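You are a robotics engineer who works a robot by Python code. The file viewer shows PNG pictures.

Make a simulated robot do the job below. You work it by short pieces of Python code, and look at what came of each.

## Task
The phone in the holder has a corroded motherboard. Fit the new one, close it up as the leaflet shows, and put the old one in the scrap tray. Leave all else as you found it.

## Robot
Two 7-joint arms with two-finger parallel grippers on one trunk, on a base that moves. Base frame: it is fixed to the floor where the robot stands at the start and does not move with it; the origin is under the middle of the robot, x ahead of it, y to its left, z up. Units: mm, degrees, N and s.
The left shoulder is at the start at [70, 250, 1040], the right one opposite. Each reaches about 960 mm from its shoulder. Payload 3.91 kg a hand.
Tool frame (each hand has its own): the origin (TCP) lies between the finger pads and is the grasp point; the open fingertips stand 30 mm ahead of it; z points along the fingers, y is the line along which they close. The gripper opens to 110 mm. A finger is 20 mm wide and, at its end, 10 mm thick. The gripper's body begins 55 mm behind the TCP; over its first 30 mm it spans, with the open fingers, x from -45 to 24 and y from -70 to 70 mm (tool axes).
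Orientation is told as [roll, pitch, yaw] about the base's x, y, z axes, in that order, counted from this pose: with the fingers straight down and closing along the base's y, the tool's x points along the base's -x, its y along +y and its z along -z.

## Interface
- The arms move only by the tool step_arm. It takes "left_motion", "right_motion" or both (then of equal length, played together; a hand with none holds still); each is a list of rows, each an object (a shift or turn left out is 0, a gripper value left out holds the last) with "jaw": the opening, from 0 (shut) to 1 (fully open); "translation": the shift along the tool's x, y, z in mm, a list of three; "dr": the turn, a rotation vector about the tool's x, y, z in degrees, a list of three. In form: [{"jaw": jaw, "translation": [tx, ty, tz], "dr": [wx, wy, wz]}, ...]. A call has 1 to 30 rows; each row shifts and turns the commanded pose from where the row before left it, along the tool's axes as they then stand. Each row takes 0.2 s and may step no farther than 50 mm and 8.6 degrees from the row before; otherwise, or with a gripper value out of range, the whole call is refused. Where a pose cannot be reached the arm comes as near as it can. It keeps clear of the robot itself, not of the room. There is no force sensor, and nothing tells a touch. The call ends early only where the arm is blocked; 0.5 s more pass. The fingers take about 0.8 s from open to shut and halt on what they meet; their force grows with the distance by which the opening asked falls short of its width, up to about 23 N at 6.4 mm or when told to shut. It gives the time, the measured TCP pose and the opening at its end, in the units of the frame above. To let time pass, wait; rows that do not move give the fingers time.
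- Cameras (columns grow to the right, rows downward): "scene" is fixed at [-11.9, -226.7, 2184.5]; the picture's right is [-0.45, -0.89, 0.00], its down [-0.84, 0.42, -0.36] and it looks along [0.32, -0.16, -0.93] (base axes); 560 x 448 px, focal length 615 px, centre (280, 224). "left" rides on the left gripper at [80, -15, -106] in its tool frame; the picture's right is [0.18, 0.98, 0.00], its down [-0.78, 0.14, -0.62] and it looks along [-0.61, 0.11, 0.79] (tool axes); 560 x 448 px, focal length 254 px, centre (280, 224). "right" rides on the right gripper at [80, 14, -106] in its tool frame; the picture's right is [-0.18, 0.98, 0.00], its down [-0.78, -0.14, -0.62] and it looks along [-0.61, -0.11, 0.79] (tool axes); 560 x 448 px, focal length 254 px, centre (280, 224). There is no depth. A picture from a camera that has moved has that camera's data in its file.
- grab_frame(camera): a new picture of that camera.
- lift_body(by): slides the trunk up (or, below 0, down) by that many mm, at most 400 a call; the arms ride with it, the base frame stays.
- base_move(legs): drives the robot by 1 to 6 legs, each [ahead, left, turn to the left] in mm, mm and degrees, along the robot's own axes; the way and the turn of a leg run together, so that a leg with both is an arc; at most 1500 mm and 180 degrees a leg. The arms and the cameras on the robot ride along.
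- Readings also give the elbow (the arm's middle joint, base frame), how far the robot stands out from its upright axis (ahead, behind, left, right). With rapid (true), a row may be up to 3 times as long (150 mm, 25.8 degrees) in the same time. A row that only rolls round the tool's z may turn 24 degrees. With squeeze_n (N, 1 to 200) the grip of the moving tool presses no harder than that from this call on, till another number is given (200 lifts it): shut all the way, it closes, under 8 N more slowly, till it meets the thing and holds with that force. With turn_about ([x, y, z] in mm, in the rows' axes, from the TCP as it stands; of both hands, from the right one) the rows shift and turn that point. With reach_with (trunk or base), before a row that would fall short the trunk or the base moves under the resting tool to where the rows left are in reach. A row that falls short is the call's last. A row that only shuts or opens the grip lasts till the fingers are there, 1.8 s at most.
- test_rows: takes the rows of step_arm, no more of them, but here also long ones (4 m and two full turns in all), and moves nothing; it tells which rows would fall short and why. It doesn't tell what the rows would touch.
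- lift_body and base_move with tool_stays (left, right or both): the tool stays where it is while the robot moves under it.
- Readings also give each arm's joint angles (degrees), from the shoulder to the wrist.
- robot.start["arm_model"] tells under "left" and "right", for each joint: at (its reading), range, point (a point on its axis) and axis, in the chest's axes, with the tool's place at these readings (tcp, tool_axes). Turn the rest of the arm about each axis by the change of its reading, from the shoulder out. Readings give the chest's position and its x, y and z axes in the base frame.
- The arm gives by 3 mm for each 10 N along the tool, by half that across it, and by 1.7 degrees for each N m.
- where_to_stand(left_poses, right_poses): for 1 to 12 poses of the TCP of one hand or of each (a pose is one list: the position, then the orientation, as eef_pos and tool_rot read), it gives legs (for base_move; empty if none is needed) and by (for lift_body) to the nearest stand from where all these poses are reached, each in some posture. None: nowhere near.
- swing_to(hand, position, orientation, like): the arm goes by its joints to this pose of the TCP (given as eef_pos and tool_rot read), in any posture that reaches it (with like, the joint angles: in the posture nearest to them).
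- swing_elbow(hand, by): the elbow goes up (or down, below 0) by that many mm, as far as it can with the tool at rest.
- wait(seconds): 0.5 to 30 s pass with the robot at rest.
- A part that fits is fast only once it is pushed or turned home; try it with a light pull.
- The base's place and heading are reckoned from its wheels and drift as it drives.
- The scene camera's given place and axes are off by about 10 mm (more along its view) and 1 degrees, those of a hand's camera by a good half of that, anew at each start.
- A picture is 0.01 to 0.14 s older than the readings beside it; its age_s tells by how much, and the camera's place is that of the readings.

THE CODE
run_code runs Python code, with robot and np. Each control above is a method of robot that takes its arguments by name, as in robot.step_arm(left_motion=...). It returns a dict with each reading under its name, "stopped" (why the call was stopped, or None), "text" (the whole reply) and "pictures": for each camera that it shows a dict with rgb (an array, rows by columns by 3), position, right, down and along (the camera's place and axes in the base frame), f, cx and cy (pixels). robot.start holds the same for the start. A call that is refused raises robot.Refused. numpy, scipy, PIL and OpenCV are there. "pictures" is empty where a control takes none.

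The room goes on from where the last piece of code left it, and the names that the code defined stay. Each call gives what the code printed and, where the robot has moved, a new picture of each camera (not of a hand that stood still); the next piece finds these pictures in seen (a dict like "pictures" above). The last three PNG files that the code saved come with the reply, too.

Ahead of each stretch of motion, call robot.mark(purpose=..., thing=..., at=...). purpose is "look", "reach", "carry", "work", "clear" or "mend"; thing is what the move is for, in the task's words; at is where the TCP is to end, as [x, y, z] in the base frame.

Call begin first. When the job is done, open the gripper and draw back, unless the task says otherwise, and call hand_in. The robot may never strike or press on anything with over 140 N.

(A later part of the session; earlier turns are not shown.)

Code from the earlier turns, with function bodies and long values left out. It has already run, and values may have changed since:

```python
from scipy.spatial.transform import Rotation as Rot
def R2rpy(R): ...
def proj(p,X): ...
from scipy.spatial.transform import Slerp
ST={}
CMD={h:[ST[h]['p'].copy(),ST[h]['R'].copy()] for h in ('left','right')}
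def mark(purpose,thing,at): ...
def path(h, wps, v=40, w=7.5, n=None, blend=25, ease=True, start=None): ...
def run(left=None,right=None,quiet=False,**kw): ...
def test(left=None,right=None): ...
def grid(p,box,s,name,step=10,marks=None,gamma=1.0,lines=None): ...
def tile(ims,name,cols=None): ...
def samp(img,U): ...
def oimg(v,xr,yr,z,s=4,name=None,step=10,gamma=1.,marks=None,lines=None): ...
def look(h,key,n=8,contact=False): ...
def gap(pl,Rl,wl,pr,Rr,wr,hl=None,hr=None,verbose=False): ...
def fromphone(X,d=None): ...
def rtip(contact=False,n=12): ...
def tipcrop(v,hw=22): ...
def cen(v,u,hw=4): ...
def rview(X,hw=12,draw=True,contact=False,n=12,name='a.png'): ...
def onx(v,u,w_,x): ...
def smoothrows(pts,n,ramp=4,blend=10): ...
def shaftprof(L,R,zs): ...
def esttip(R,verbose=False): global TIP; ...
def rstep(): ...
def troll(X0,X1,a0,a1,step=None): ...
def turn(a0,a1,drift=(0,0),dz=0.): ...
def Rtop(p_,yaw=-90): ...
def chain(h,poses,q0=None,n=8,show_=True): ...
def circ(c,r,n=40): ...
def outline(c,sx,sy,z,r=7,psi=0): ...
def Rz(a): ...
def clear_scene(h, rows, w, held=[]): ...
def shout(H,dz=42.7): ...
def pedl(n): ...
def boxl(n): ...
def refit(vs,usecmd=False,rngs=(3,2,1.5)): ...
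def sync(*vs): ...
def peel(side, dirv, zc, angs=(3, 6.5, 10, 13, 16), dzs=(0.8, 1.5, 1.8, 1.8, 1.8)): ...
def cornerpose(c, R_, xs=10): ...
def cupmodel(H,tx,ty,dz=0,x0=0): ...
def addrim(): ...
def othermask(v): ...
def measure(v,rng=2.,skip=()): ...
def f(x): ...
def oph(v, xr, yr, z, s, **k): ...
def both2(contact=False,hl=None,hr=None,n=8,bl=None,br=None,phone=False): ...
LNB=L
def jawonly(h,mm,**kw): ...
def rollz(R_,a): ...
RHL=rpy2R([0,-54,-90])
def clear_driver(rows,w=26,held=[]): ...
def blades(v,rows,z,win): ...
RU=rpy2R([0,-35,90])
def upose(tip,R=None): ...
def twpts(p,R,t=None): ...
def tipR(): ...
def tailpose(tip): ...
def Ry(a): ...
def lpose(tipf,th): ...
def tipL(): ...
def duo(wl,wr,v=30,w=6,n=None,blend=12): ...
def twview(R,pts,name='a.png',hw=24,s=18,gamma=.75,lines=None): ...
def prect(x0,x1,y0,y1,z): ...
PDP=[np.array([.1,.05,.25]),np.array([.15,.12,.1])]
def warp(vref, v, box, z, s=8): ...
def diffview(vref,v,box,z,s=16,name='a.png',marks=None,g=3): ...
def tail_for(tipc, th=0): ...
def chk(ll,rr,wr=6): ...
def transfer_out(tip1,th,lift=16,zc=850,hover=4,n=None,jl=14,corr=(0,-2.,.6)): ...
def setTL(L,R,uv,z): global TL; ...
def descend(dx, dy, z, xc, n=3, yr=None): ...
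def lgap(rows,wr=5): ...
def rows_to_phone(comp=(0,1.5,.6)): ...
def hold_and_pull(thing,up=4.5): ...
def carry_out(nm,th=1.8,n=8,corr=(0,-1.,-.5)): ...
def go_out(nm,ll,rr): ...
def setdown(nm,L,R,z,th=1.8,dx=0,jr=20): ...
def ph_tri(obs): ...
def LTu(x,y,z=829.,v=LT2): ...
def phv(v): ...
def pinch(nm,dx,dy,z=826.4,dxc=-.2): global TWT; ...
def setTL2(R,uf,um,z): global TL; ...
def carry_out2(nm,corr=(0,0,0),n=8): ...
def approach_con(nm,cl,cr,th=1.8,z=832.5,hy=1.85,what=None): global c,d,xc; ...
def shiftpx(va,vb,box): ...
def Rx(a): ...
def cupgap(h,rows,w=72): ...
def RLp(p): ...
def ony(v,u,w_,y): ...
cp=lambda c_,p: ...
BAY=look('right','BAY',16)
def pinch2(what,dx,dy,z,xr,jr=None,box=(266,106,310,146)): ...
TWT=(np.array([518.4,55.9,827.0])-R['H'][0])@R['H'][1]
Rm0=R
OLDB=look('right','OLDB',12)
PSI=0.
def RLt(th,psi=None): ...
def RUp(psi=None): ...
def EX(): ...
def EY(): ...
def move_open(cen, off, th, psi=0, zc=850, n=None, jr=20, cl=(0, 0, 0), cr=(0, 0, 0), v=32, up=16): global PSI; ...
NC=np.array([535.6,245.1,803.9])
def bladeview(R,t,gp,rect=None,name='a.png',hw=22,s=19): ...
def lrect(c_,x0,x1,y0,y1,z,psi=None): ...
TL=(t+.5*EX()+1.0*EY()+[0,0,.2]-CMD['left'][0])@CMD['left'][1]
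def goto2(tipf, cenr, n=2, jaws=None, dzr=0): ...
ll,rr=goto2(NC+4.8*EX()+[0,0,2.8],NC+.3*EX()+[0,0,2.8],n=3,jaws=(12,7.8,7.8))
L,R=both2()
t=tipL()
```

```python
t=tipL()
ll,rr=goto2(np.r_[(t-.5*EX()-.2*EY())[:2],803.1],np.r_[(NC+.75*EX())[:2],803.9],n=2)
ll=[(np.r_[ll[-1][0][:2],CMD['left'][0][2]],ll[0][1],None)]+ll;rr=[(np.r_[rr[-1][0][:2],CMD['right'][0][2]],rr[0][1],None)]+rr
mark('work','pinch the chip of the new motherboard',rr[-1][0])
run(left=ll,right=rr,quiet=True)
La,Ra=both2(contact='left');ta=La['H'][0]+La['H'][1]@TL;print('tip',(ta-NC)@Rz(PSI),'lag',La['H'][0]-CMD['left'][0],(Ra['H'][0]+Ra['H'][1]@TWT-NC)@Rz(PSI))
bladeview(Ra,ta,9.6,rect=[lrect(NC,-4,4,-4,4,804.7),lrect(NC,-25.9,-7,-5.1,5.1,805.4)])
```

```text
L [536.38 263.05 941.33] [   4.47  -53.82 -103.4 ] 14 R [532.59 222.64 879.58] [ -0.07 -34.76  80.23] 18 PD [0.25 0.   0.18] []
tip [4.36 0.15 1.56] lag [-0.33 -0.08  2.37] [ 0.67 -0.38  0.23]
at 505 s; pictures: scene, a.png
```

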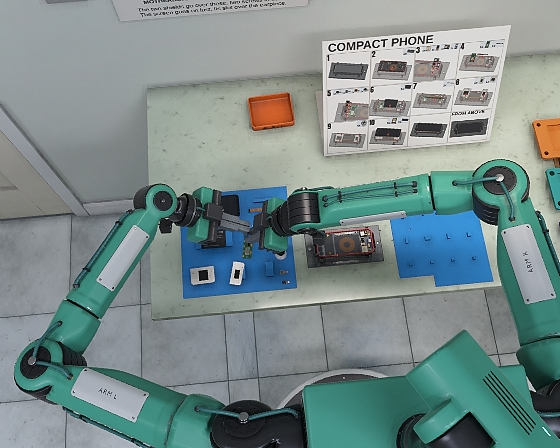

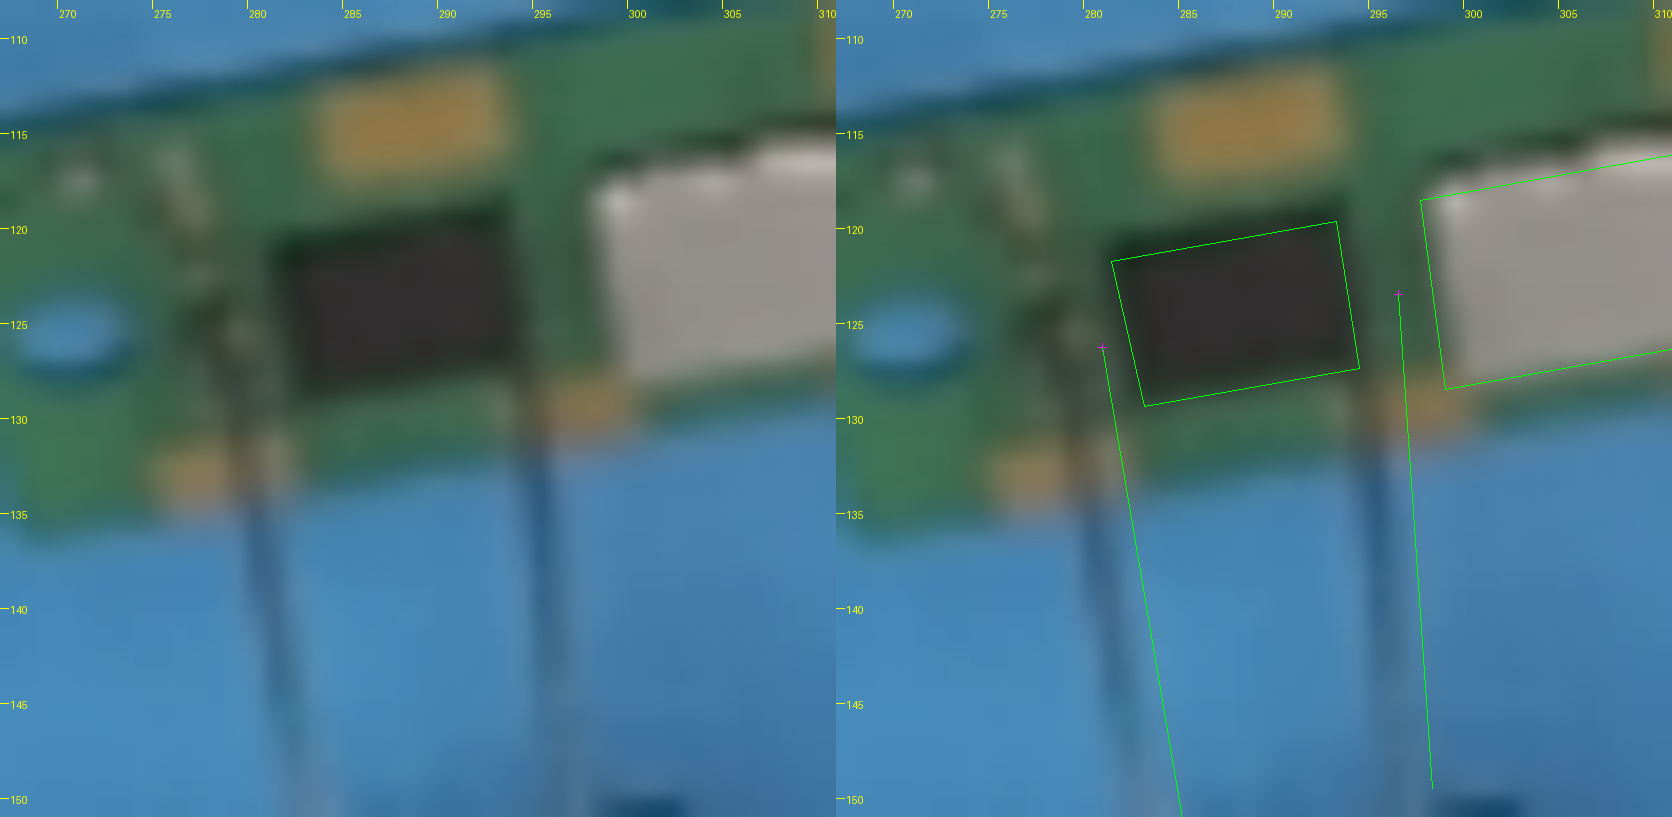

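```python
pl=CMD['left'][0].copy();pr=CMD['right'][0].copy();Rl=CMD['left'][1];Rr=RUp()
mark('mend','tweezers off the chip edge',pr-.6*EX())
ll=[(pl+[0,0,3.6],Rl,None),(pl+[0,0,3.6],Rl,None),(pl+[0,0,2],Rl,None),(pl+[0,0,.6],Rl,None)]
rr=[(pr-.6*EX()+[0,0,z],Rr,None) for z in (1.5,1.5,.8,.3)]
run(left=ll,right=rr,quiet=True)
La,Ra=both2(contact='left');ta=La['H'][0]+La['H'][1]@TL;print('tip',(ta-NC)@Rz(PSI),'lag',La['H'][0]-CMD['left'][0],(Ra['H'][0]+Ra['H'][1]@TWT-NC)@Rz(PSI))
bladeview(Ra,ta,9.6,rect=[lrect(NC,-4,4,-4,4,804.7),lrect(NC,-25.9,-7,-5.1,5.1,805.4)])
```

```text
L [536.64 263.22 940.39] [   4.3   -53.77 -103.26] 15 R [532.19 222.77 880.43] [ -0.1  -34.76  80.24] 19 PD [0.25 0.   0.18] []
tip [4.37 0.48 0.6 ] lag [-0.07  0.09  0.83] [ 0.28 -0.32  1.08]
at 506 s; pictures: scene, a.png
```

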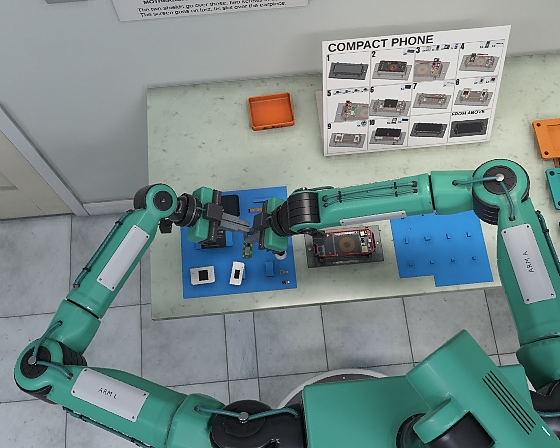

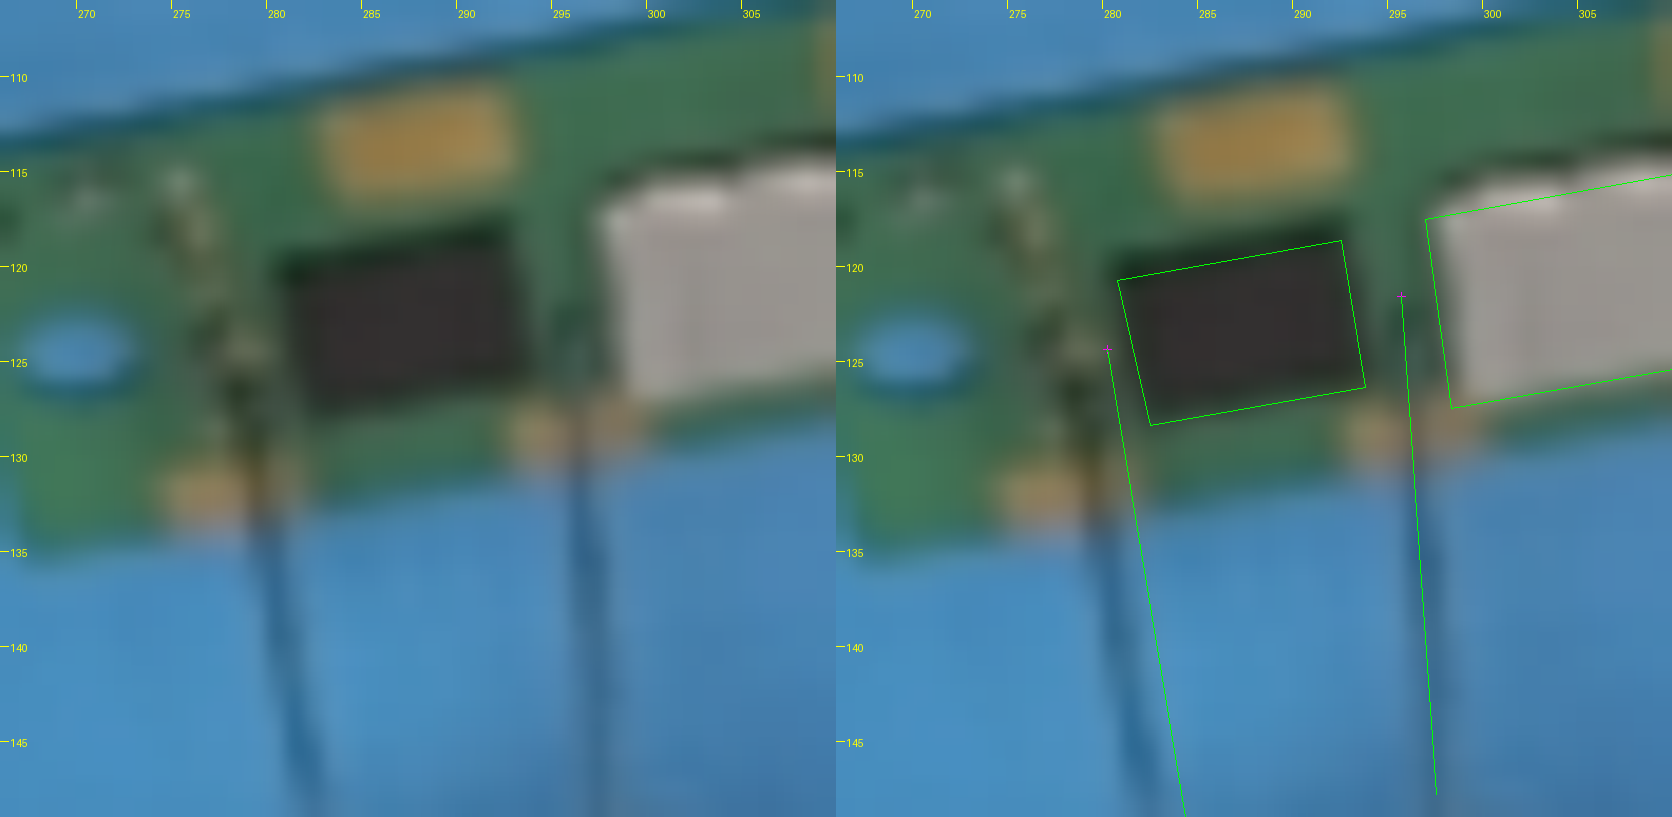

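```python
mark('work','pinch the chip of the new motherboard',CMD['right'][0])
jawonly('right',0)
L,R=both2(contact='both');tr=R['H'][0]+R['H'][1]@TWT;print((tr-NC)@Rz(PSI),(L['H'][0]+L['H'][1]@TL-NC)@Rz(PSI))
tile([grid(R,(255,92,350,142),16,None,step=5,gamma=.8,lines=[proj(R,lrect(NC,-4,4,-4,4,804.7)),proj(R,lrect(NC,-34.4,15.8,-10.7,10.5,803.9))])],'a.png')
```

```text
right jaw 0 w 0.7 dt 0.6
L [536.69 263.3  941.48] [   4.25  -53.95 -103.24] 16 R [531.24 223.17 880.05] [ -0.03 -34.66  80.32] 18 PD [0.25 0.   0.18] []
[-0.85 -0.22  0.66] [4.29 0.16 1.73]
at 506 s; pictures: scene, right, a.png
```

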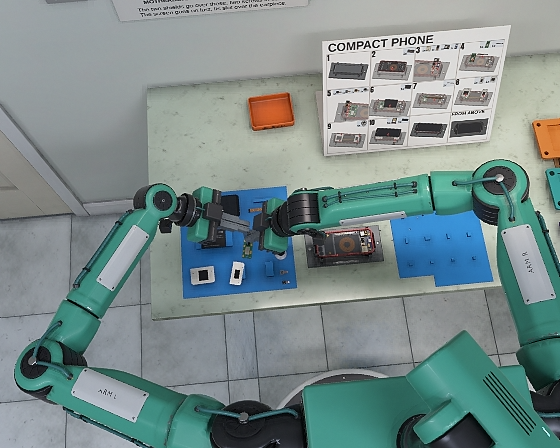

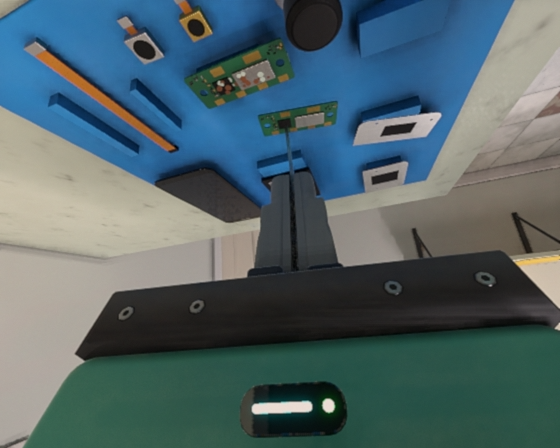

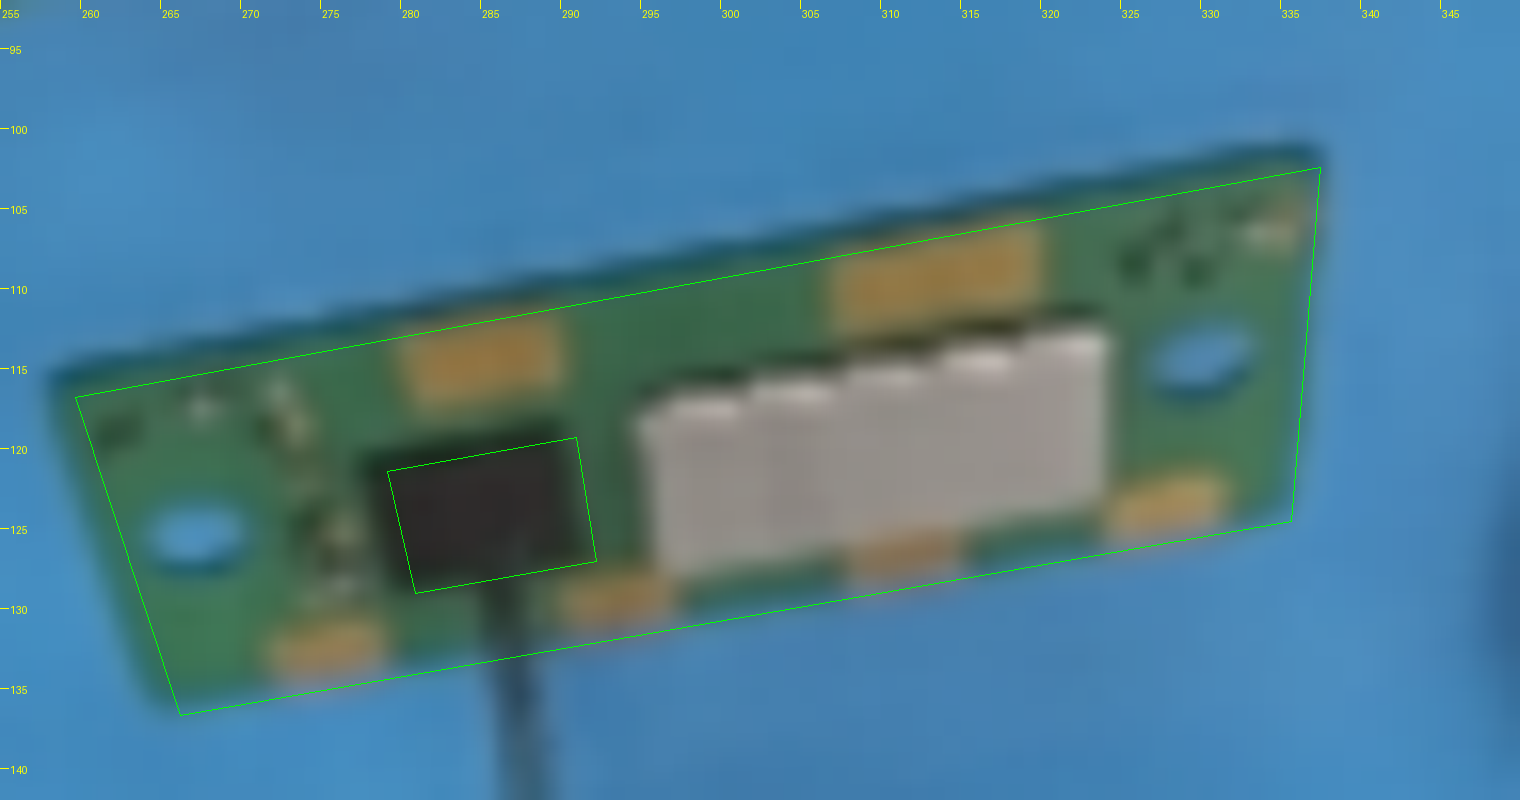

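```python
NC=NC+.9*EX()
pl=CMD['left'][0].copy();pr=CMD['right'][0].copy();Rl=CMD['left'][1];Rr=RUp()
mark('mend','open the tweezers over the chip again',pr+[0,0,2.5])
ll=[(pl+[0,0,3.],Rl,None)]*3
rr=[(pr+.6*EX()+[0,0,2.5],Rr,None),(pr+.6*EX()+[0,0,2.5],Rr,8.2),(pr+.6*EX()+[0,0,2.5],Rr,8.2)]
run(left=ll,right=rr,quiet=True);print(ST['right']['w'])
L,R=both2();t=L['H'][0]+L['H'][1]@TL;print((t-NC)@Rz(PSI),L['H'][0]-CMD['left'][0],(R['H'][0]+R['H'][1]@TWT-NC)@Rz(PSI))
bladeview(R,t,9.6,rect=[lrect(NC,-4,4,-4,4,804.7),lrect(NC,-25.9,-7,-5.1,5.1,805.4)])
```

```text
8.1
L [536.03 263.38 942.45] [   4.34  -53.75 -103.31] 16 R [533.47 222.66 882.94] [  0.08 -35.07  80.25] 19 PD [0.25 0.   0.18] []
[2.88 0.58 2.66] [-0.69  0.25 -0.11] [0.42 0.2  3.71]
at 507 s; pictures: scene, right, a.png
```

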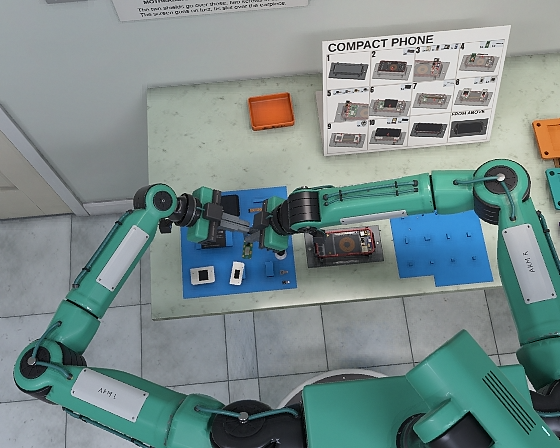

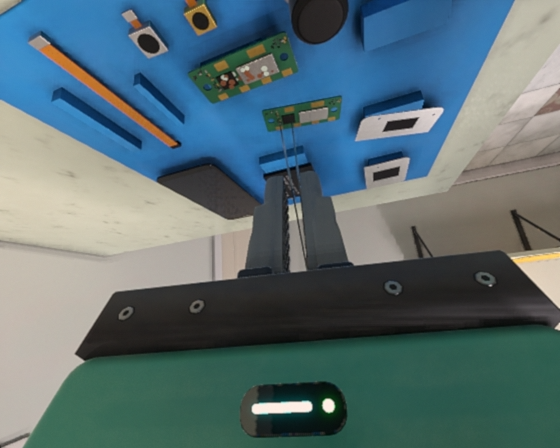

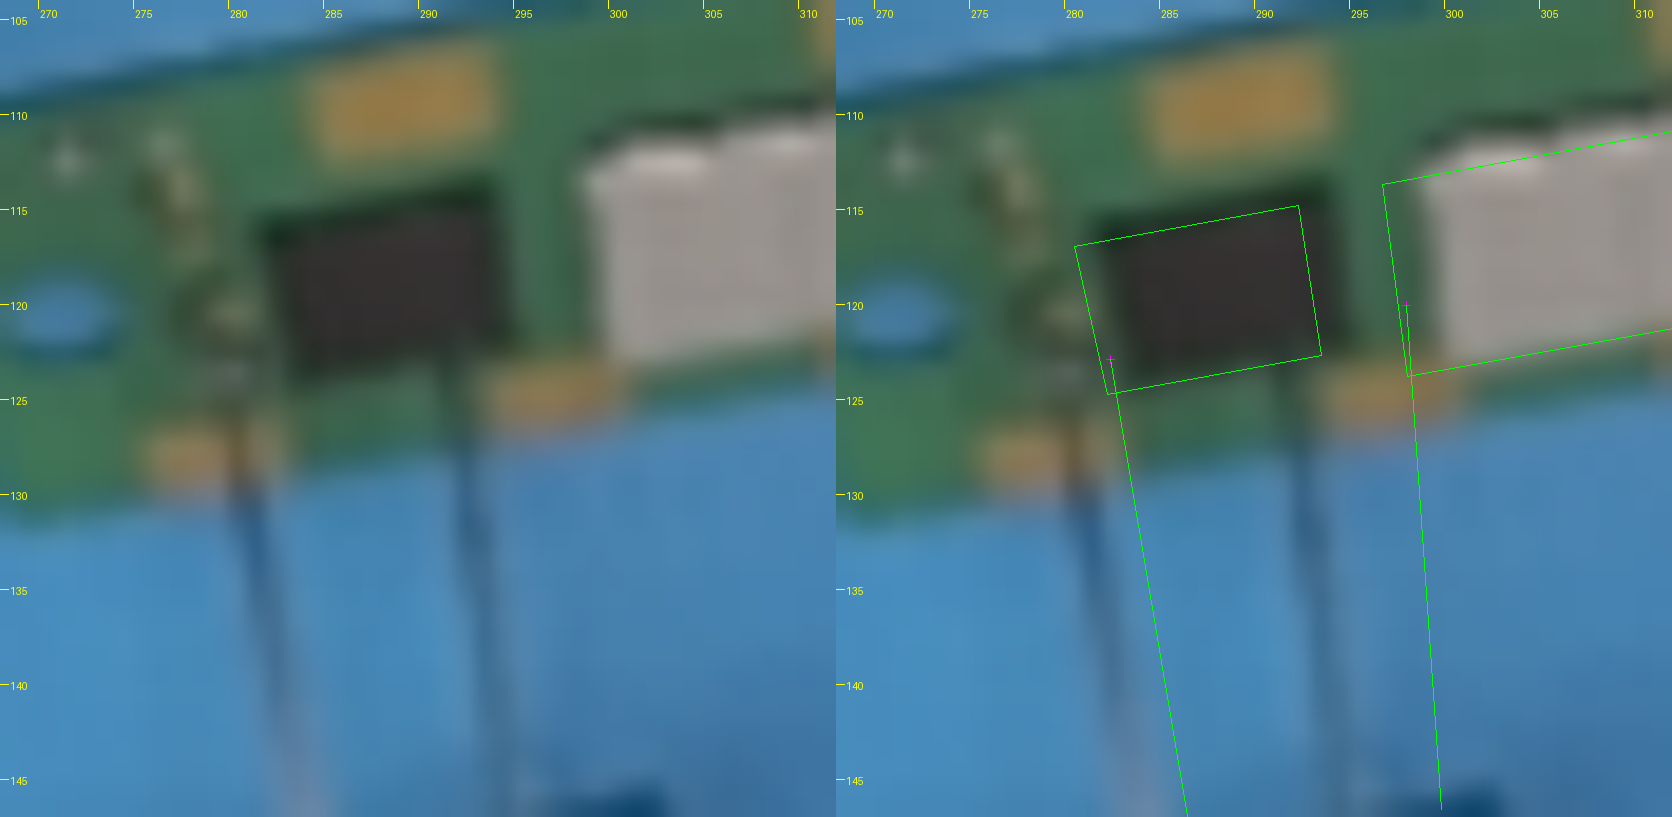

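```python
NC=NC-.9*EX()
pl=CMD['left'][0].copy();pr=CMD['right'][0].copy()
ll=[(pl,Rl,None),(pl+[0,0,-1.6]-.2*EY(),Rl,None),(pl+[0,0,-3.1]-.2*EY(),Rl,None)]
rr=[(pr-1.5*EX()+[0,0,z],Rr,None) for z in (0,-1.5,-3)]
mark('mend','pinch the chip of the new motherboard',rr[-1][0])
run(left=ll,right=rr,quiet=True)
La,Ra=both2(contact='left');ta=La['H'][0]+La['H'][1]@TL;print('tip',(ta-NC)@Rz(PSI),'lag',La['H'][0]-CMD['left'][0],(Ra['H'][0]+Ra['H'][1]@TWT-NC)@Rz(PSI))
bladeview(Ra,ta,9.6,rect=[lrect(NC,-4,4,-4,4,804.7),lrect(NC,-25.9,-7,-5.1,5.1,805.4)])
```

```text
L [536.1  263.38 940.32] [   4.28  -53.77 -103.26] 15 R [531.61 222.91 879.57] [  0.13 -35.05  80.25] 18 PD [0.25 0.   0.18] []
tip [3.76 0.56 0.52] lag [-0.58  0.45  0.86] [-0.63  0.1   0.33]
at 508 s; pictures: scene, right, a.png
```

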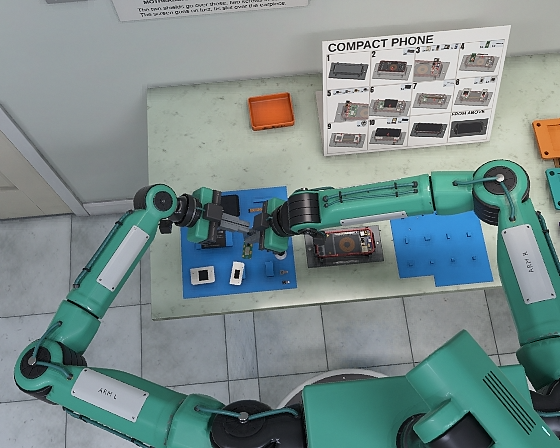

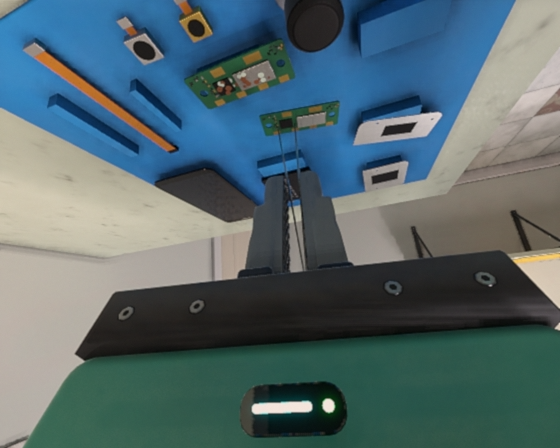

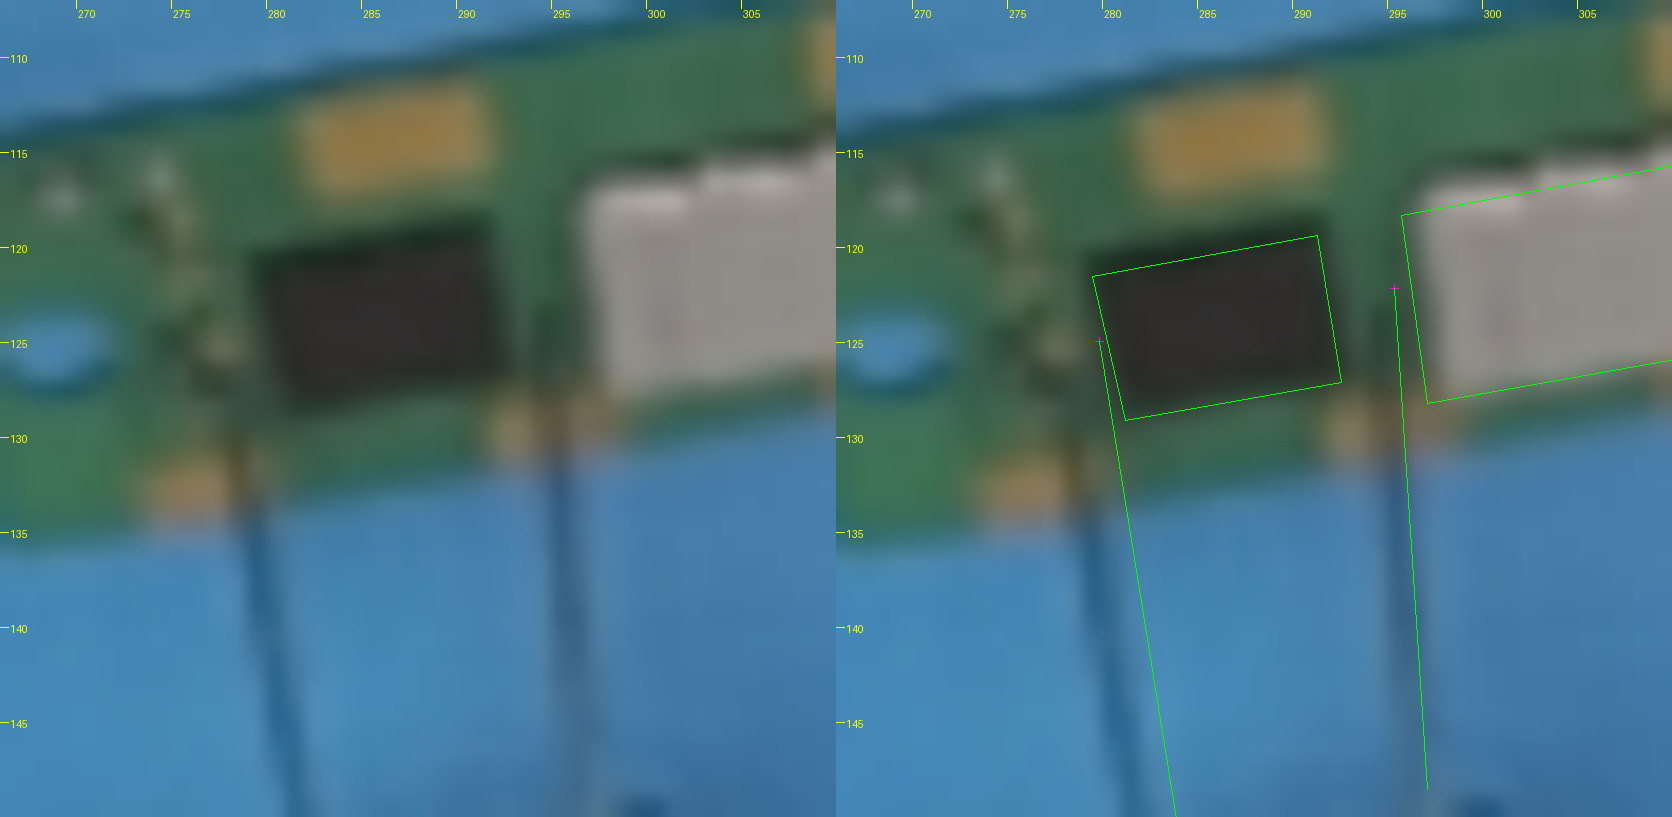

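```python
jawonly('right',3.0)
L,R=both2(contact='both');tr=R['H'][0]+R['H'][1]@TWT;print((tr-NC)@Rz(PSI),(L['H'][0]+L['H'][1]@TL-NC)@Rz(PSI))
tile([grid(R,(255,92,350,150),16,None,step=5,gamma=.8,lines=[proj(R,lrect(NC,-4,4,-4,4,804.7)),proj(R,lrect(NC,-34.4,15.8,-10.7,10.5,803.9))])],'a.png')
```

```text
right jaw 3.0 w 5.5 dt 0.8
L [536.05 263.55 940.33] [   4.27  -53.83 -103.21] 16 R [531.08 223.1  879.3 ] [ -0.09 -35.02  80.45] 19 PD [0.25 0.   0.18] []
[-0.97  0.17  0.05] [3.67 0.6  0.55]
at 509 s; pictures: scene, a.png
```

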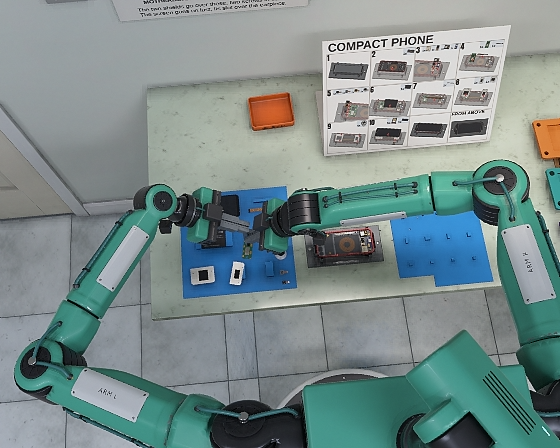

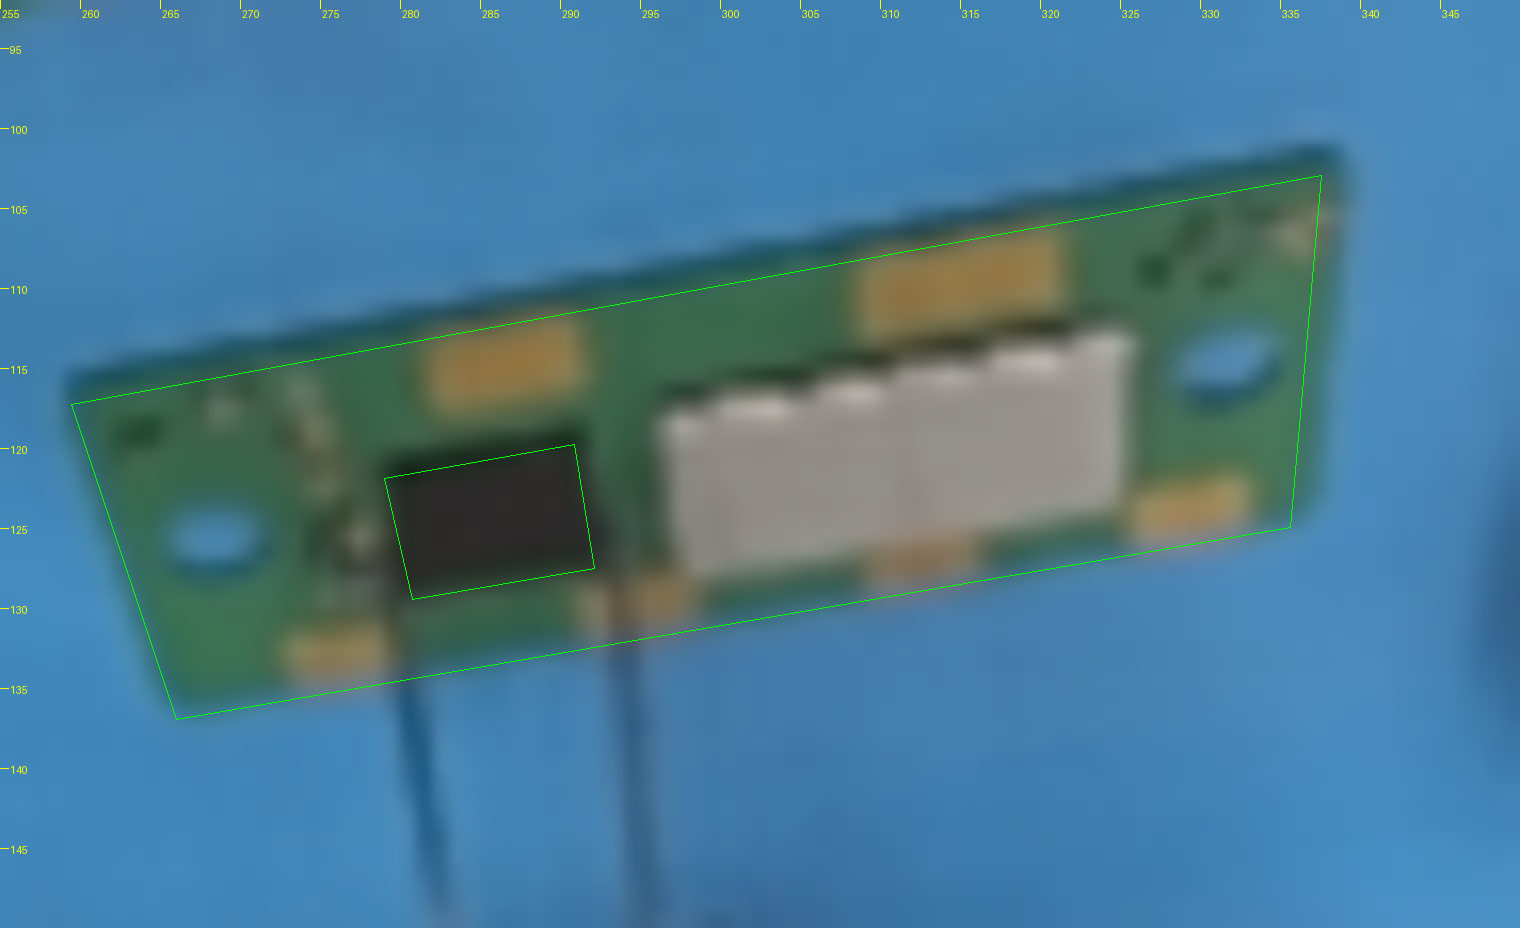

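```python
NBH=look('right','NBH',16,contact=True);refit([NBH],usecmd=True)
TWT=(NC+[0,0,.1]+.4*EY()-NBH['H'][0])@NBH['H'][1];print(TWT)
def transfer_in(tip1,lift=14,zc=850,n=None,lend=(508.55,79.5,862.5),cr=(0,0,0),cl=(0,0,0),Rl1=None):
    global PSI
    ps0=PSI;PSI=0.
    t0=tipR();pl0,Rl0=CMD['left'][0].copy(),CMD['left'][1];Rr=CMD['right'][1];Rl1=RHL if Rl1 is None else Rl1
    ll=[(pl0.copy(),Rl0,26),(pl0.copy(),Rl0,30)];rr=[(CMD['right'][0].copy(),Rr,None)]*2
    te=np.asarray(tip1,float);ta=t0+[0,0,lift];d=te-ta
    w1=ta+d*.15;w1[2]=zc;w2=ta+d*.88;w2[2]=zc
    T=path('right',[(ta,Rr),(w1,RUp(ps0*.8)),(w2,RU),(te,RU)],v=30,w=4,blend=14,n=n,start=(t0,Rr));n=len(T)
    r0=pl0-t0;r1=np.array(lend)-te
    m=int(n*.3)
    rel=path('left',[(r0+[0,10,-3],None,50),(np.array([(3*r0[0]+r1[0])/4,max(r0[1]+19,r1[1]+4),r0[2]-42]),Rl1,72),(np.array([(r0[0]+3*r1[0])/4,max(r0[1]+17,r1[1]+3),r1[2]+30]),Rl1,72),(r1,Rl1,72)],v=28,blend=12,n=n-m,start=(r0,Rl0))
    rel=[(r0,Rl0,30)]*m+rel
    for i,((q,Rq,_),(r_,Rl,j)) in enumerate(zip(T,rel)):
        f=(i+1)/n;rr.append((upose(q,Rq)+f*np.array(cr),Rq,None));ll.append((q+r_+f*np.array(cl),Rl,j))
    return ll,rr
CH=fromphone([517.9,56.3,827],PDP[0])
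ll,rr=transfer_in([CH[0],CH[1],837],n=11,cr=(.3,.9,-.7),cl=(0,1.5,0));PSI=0.
print([round(gap(a[0],a[1],a[2] or 1,b[0],b[1],6)) for a,b in zip(ll,rr)],cupgap('left',ll))
for a,b in zip(ll,rr): print(np.round(a[0]+a[1]@[10,0,30]),R2rpy(a[1]).round(),a[2],np.round(b[0]+b[1]@TWT),R2rpy(b[1]).round())
test(left=ll,right=rr)
```

```text
[24.51 -0.69 74.77]
[18, 18, 18, 18, 18, 24, 30, 25, 21, 18, 21, 27, 30] [107.7, 107.7, 115.4, 124.2, 131.1, 127.3, 110.6, 93.3, 78.3, 70.4, 71.6, 49.6, 31.5]
[535. 245. 914.] [   4.  -54. -103.] 26 [536. 245. 804.] [  0. -35.  80.]
[535. 245. 914.] [   4.  -54. -103.] 30 [536. 245. 804.] [  0. -35.  80.]
[534. 244. 924.] [   4.  -54. -103.] 30 [536. 244. 814.] [  0. -35.  80.]
[533. 232. 942.] [   4.  -54. -103.] 30 [535. 233. 832.] [  0. -35.  81.]
[532. 217. 956.] [   4.  -54. -103.] 30 [533. 217. 846.] [ -0. -35.  82.]
[530. 203. 956.] [   4.  -54. -103.] 50 [531. 197. 850.] [  0. -35.  83.]
[528. 188. 942.] [  3. -54. -98.] 72 [529. 175. 850.] [  0. -35.  85.]
[525. 170. 925.] [  1. -54. -92.] 72 [527. 153. 850.] [ -0. -35.  86.]
[522. 149. 908.] [  0. -54. -90.] 72 [525. 131. 850.] [ -0. -35.  87.]
[518. 126. 891.] [  0. -54. -90.] 72 [523. 109. 849.] [  0. -35.  88.]
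[513. 101. 873.] [  0. -54. -90.] 72 [521.  87. 849.] [  0. -35.  90.]
[510.  75. 850.] [  0. -54. -90.] 72 [519.  67. 842.] [  0. -35.  90.]
[509.  63. 837.] [  0. -54. -90.] 72 [518.  57. 836.] [  0. -35.  90.]
every row is in reach
at 509 s; pictures: scene
```

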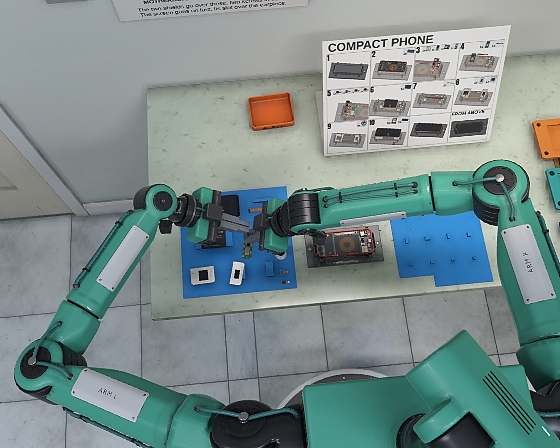

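```python
mark('carry','new motherboard into the phone',rr[-1][0])
run(left=ll,right=rr,quiet=True);print(ST['right']['w'])
L,R=both2(n=16);print('arrive',L['H'][0]-CMD['left'][0],R['H'][0]-CMD['right'][0],R['H'][0]+R['H'][1]@TWT)
tile([grid(L,(215,140,345,200),12,None,step=5,gamma=.7)],'a.png')
tile([grid(R,(245,85,360,150),14,None,step=5,gamma=.7)],'b.png')
```

```text
5.5
L [506.76  79.77 860.23] [ -0.01 -54.02 -90.14] 4 R [516.86  32.76 912.23] [  0.02 -35.08  89.97] 10 PD [0.29 0.05 0.17] ['roxN', 'roxF', 'royL']
arrive [-1.79 -1.23 -2.27] [-0.78 -1.66  0.63] [517.55  55.68 836.96]
at 513 s; pictures: scene, right, left, a.png, b.png
```

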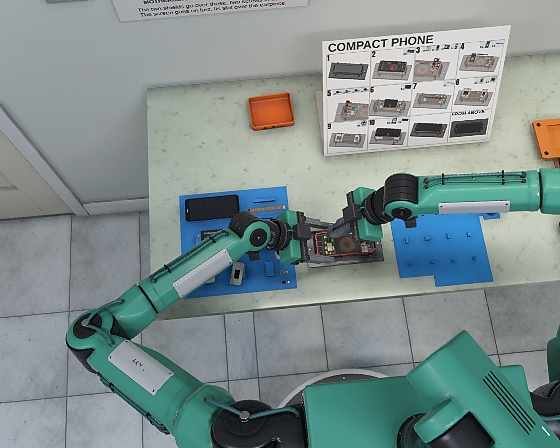

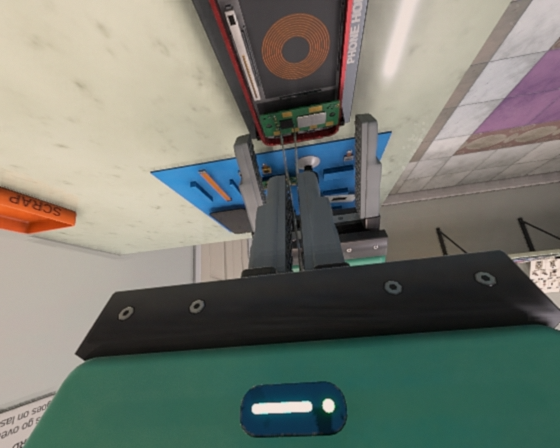

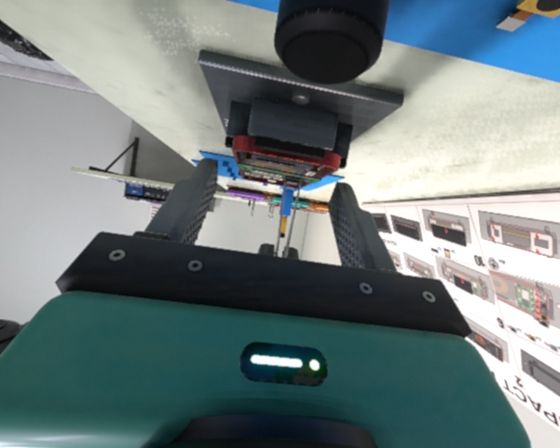

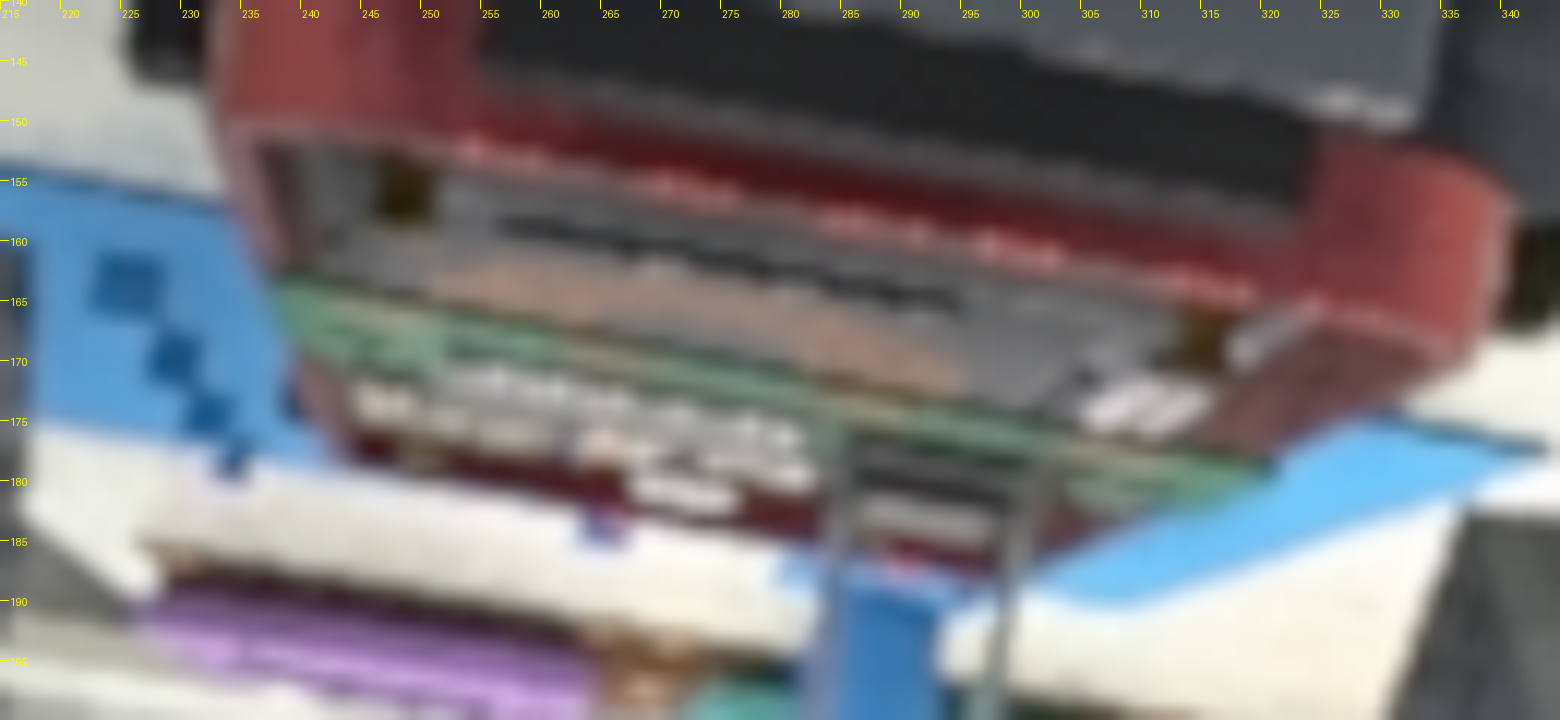

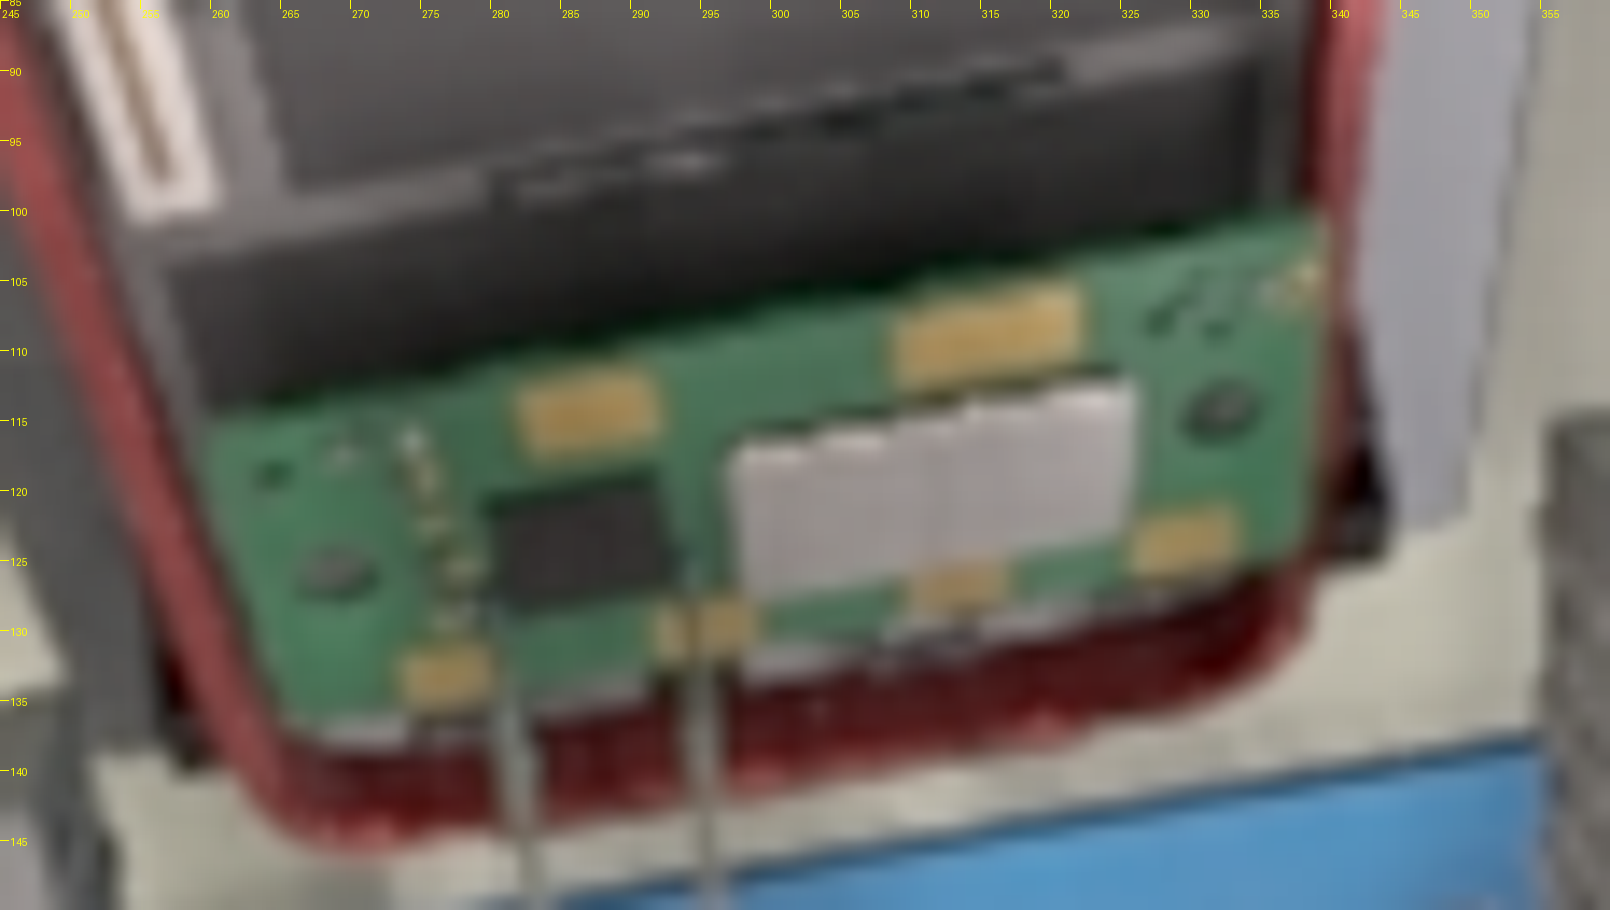

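```python
def blob(v,X,hx,hy,feat,psi=0,thr=.45,s=6):
    # centroid of a blob in the plane of X, window +-hx,+-hy (mm)
    X=np.array(X,float)
    for it in range(4):
        gx,gy=np.meshgrid(np.arange(-hx,hx+.01,1/s),np.arange(-hy,hy+.01,1/s));P=np.stack([gx,gy,0*gx],-1)@Rz(psi).T+X
        f=feat(samp(v['rgbf'],proj(v,P)));lo,hi=np.percentile(f,8),np.percentile(f,96);w=np.clip((f-lo)/(hi-lo)-(thr-.2),0,.4)
        X=(P*w[...,None]).sum((0,1))/w.sum()
    return X
padf=lambda c:(c[...,0]-.6*c[...,1])/(c[...,1]+20)
holef=lambda c:c[...,2]/(c[...,1]+20)
# board coordinates (as seated, phone frame) from the top view of the new board
guess={'bat':(516.3,48.0,4.8,3.3),'rib':(498.4,48.2,5.8,2.9),'blk':(488.65,64.6,3.8,2.7),'ear':(500,64.6,3.8,2.7),'gld':(512.5,64.6,3.8,2.7),'sil':(525.65,64.6,3.8,2.7)}
def b2m(x,y): return NC+Rz(-9.8)@[x-517.9,y-56.3,0]
M_={k:blob(LNB,b2m(*g[:2]),g[2],g[3],padf,-9.8) for k,g in guess.items() if k!='blk'}
HA,HB=[blob(LNB,b2m(x,55.6)-[0,0,.5],3.2,3.2,holef,-9.8) for x in (530.08,487.18)]
print(HA,HB,np.linalg.norm(HA-HB),np.degrees(np.arctan2(*(HA-HB)[[1,0]])))
ang=np.degrees(np.arctan2(*(HA-HB)[[1,0]]));mid=(HA+HB)/2
BP={k:((X-mid)@Rz(ang))[:2] for k,X in M_.items()};print({k:x.round(2) for k,x in BP.items()})
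# the same pads on the seated old board, and the boss tops, in the right camera's views
goldf=lambda c:c[...,0]+c[...,1]
for v in (Rm0,BAY):
    w_=phv(v);print('boss',[blob(w_,[x,55.6,830.6],3.2,3.2,goldf)[:2].round(2) for x in (530.08,487.18)],'pads',{k:(blob(w_,[g[0],g[1],826.8],g[2],g[3],padf)[:2]-BP.get(k,0)).round(2) for k,g in guess.items() if k in('bat','rib','sil','blk')})
Lp,Rp=phv(L),phv(R)
print('bossL',ony(Lp,248.6,158.9,57.2),ony(Lp,314.9,171.0,57.2))
print('board edge L',ony(Lp,238.5,163.6,66.3),ony(Lp,321.3,178.6,66.3))
for z in (836.5,837):
    print(z,{k:(blob(Rp,[g[0]-.3,g[1]-.5,z],g[2],g[3],padf)[:2]-BP.get(k,0)).round(2) for k,g in guess.items() if k in('bat','rib','sil','blk')})
```

```text
[547.38 242.53 803.4 ] [505.02 249.91 803.4 ] 42.998920650538324 -9.882253540668502
{'bat': array([ 8.05, -7.9 ]), 'rib': array([-10.48,  -7.48]), 'ear': array([-8.71,  8.52]), 'gld': array([4.  , 8.59]), 'sil': array([17.16,  8.69])}
boss [array([529.47,  55.7 ]), array([487.88,  56.62])] pads {'bat': array([508.63,  54.37]), 'rib': array([508.67,  54.83]), 'blk': array([488.16,  63.82]), 'sil': array([509.33,  55.65])}
boss [array([529.69,  56.23]), array([487.59,  57.11])] pads {'bat': array([508.22,  55.18]), 'rib': array([508.3 ,  55.18]), 'blk': array([488.01,  64.46]), 'sil': array([508.42,  56.66])}
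bossL [486.93  57.2  830.45] [529.41  57.2  830.46]
board edge L [482.09  66.3  835.93] [532.15  66.3  836.01]
836.5 {'bat': array([507.17,  54.95]), 'rib': array([507.12,  54.66]), 'blk': array([487.42,  64.36]), 'sil': array([507.67,  56.11])}
837 {'bat': array([507.15,  54.36]), 'rib': array([507.17,  54.26]), 'blk': array([487.36,  64.14]), 'sil': array([507.69,  55.83])}
at 513 s; pictures: none, as the robot has not moved
```

```python
cs=[circ([x,55.6,0],r) for x in (530.08,487.18) for r in (2.15,)]
ims=[oph(v,(479,538),(42,70),z,17,gamma=.7,step=5,lines=cs,marks=[(530.08,55.6),(487.18,55.6)]) for v,z in ((R,837.0),(Rm0,830.5),(BAY,830.5))]
tile(ims,'a.png')
```

```text
at 513 s; pictures: a.png
```

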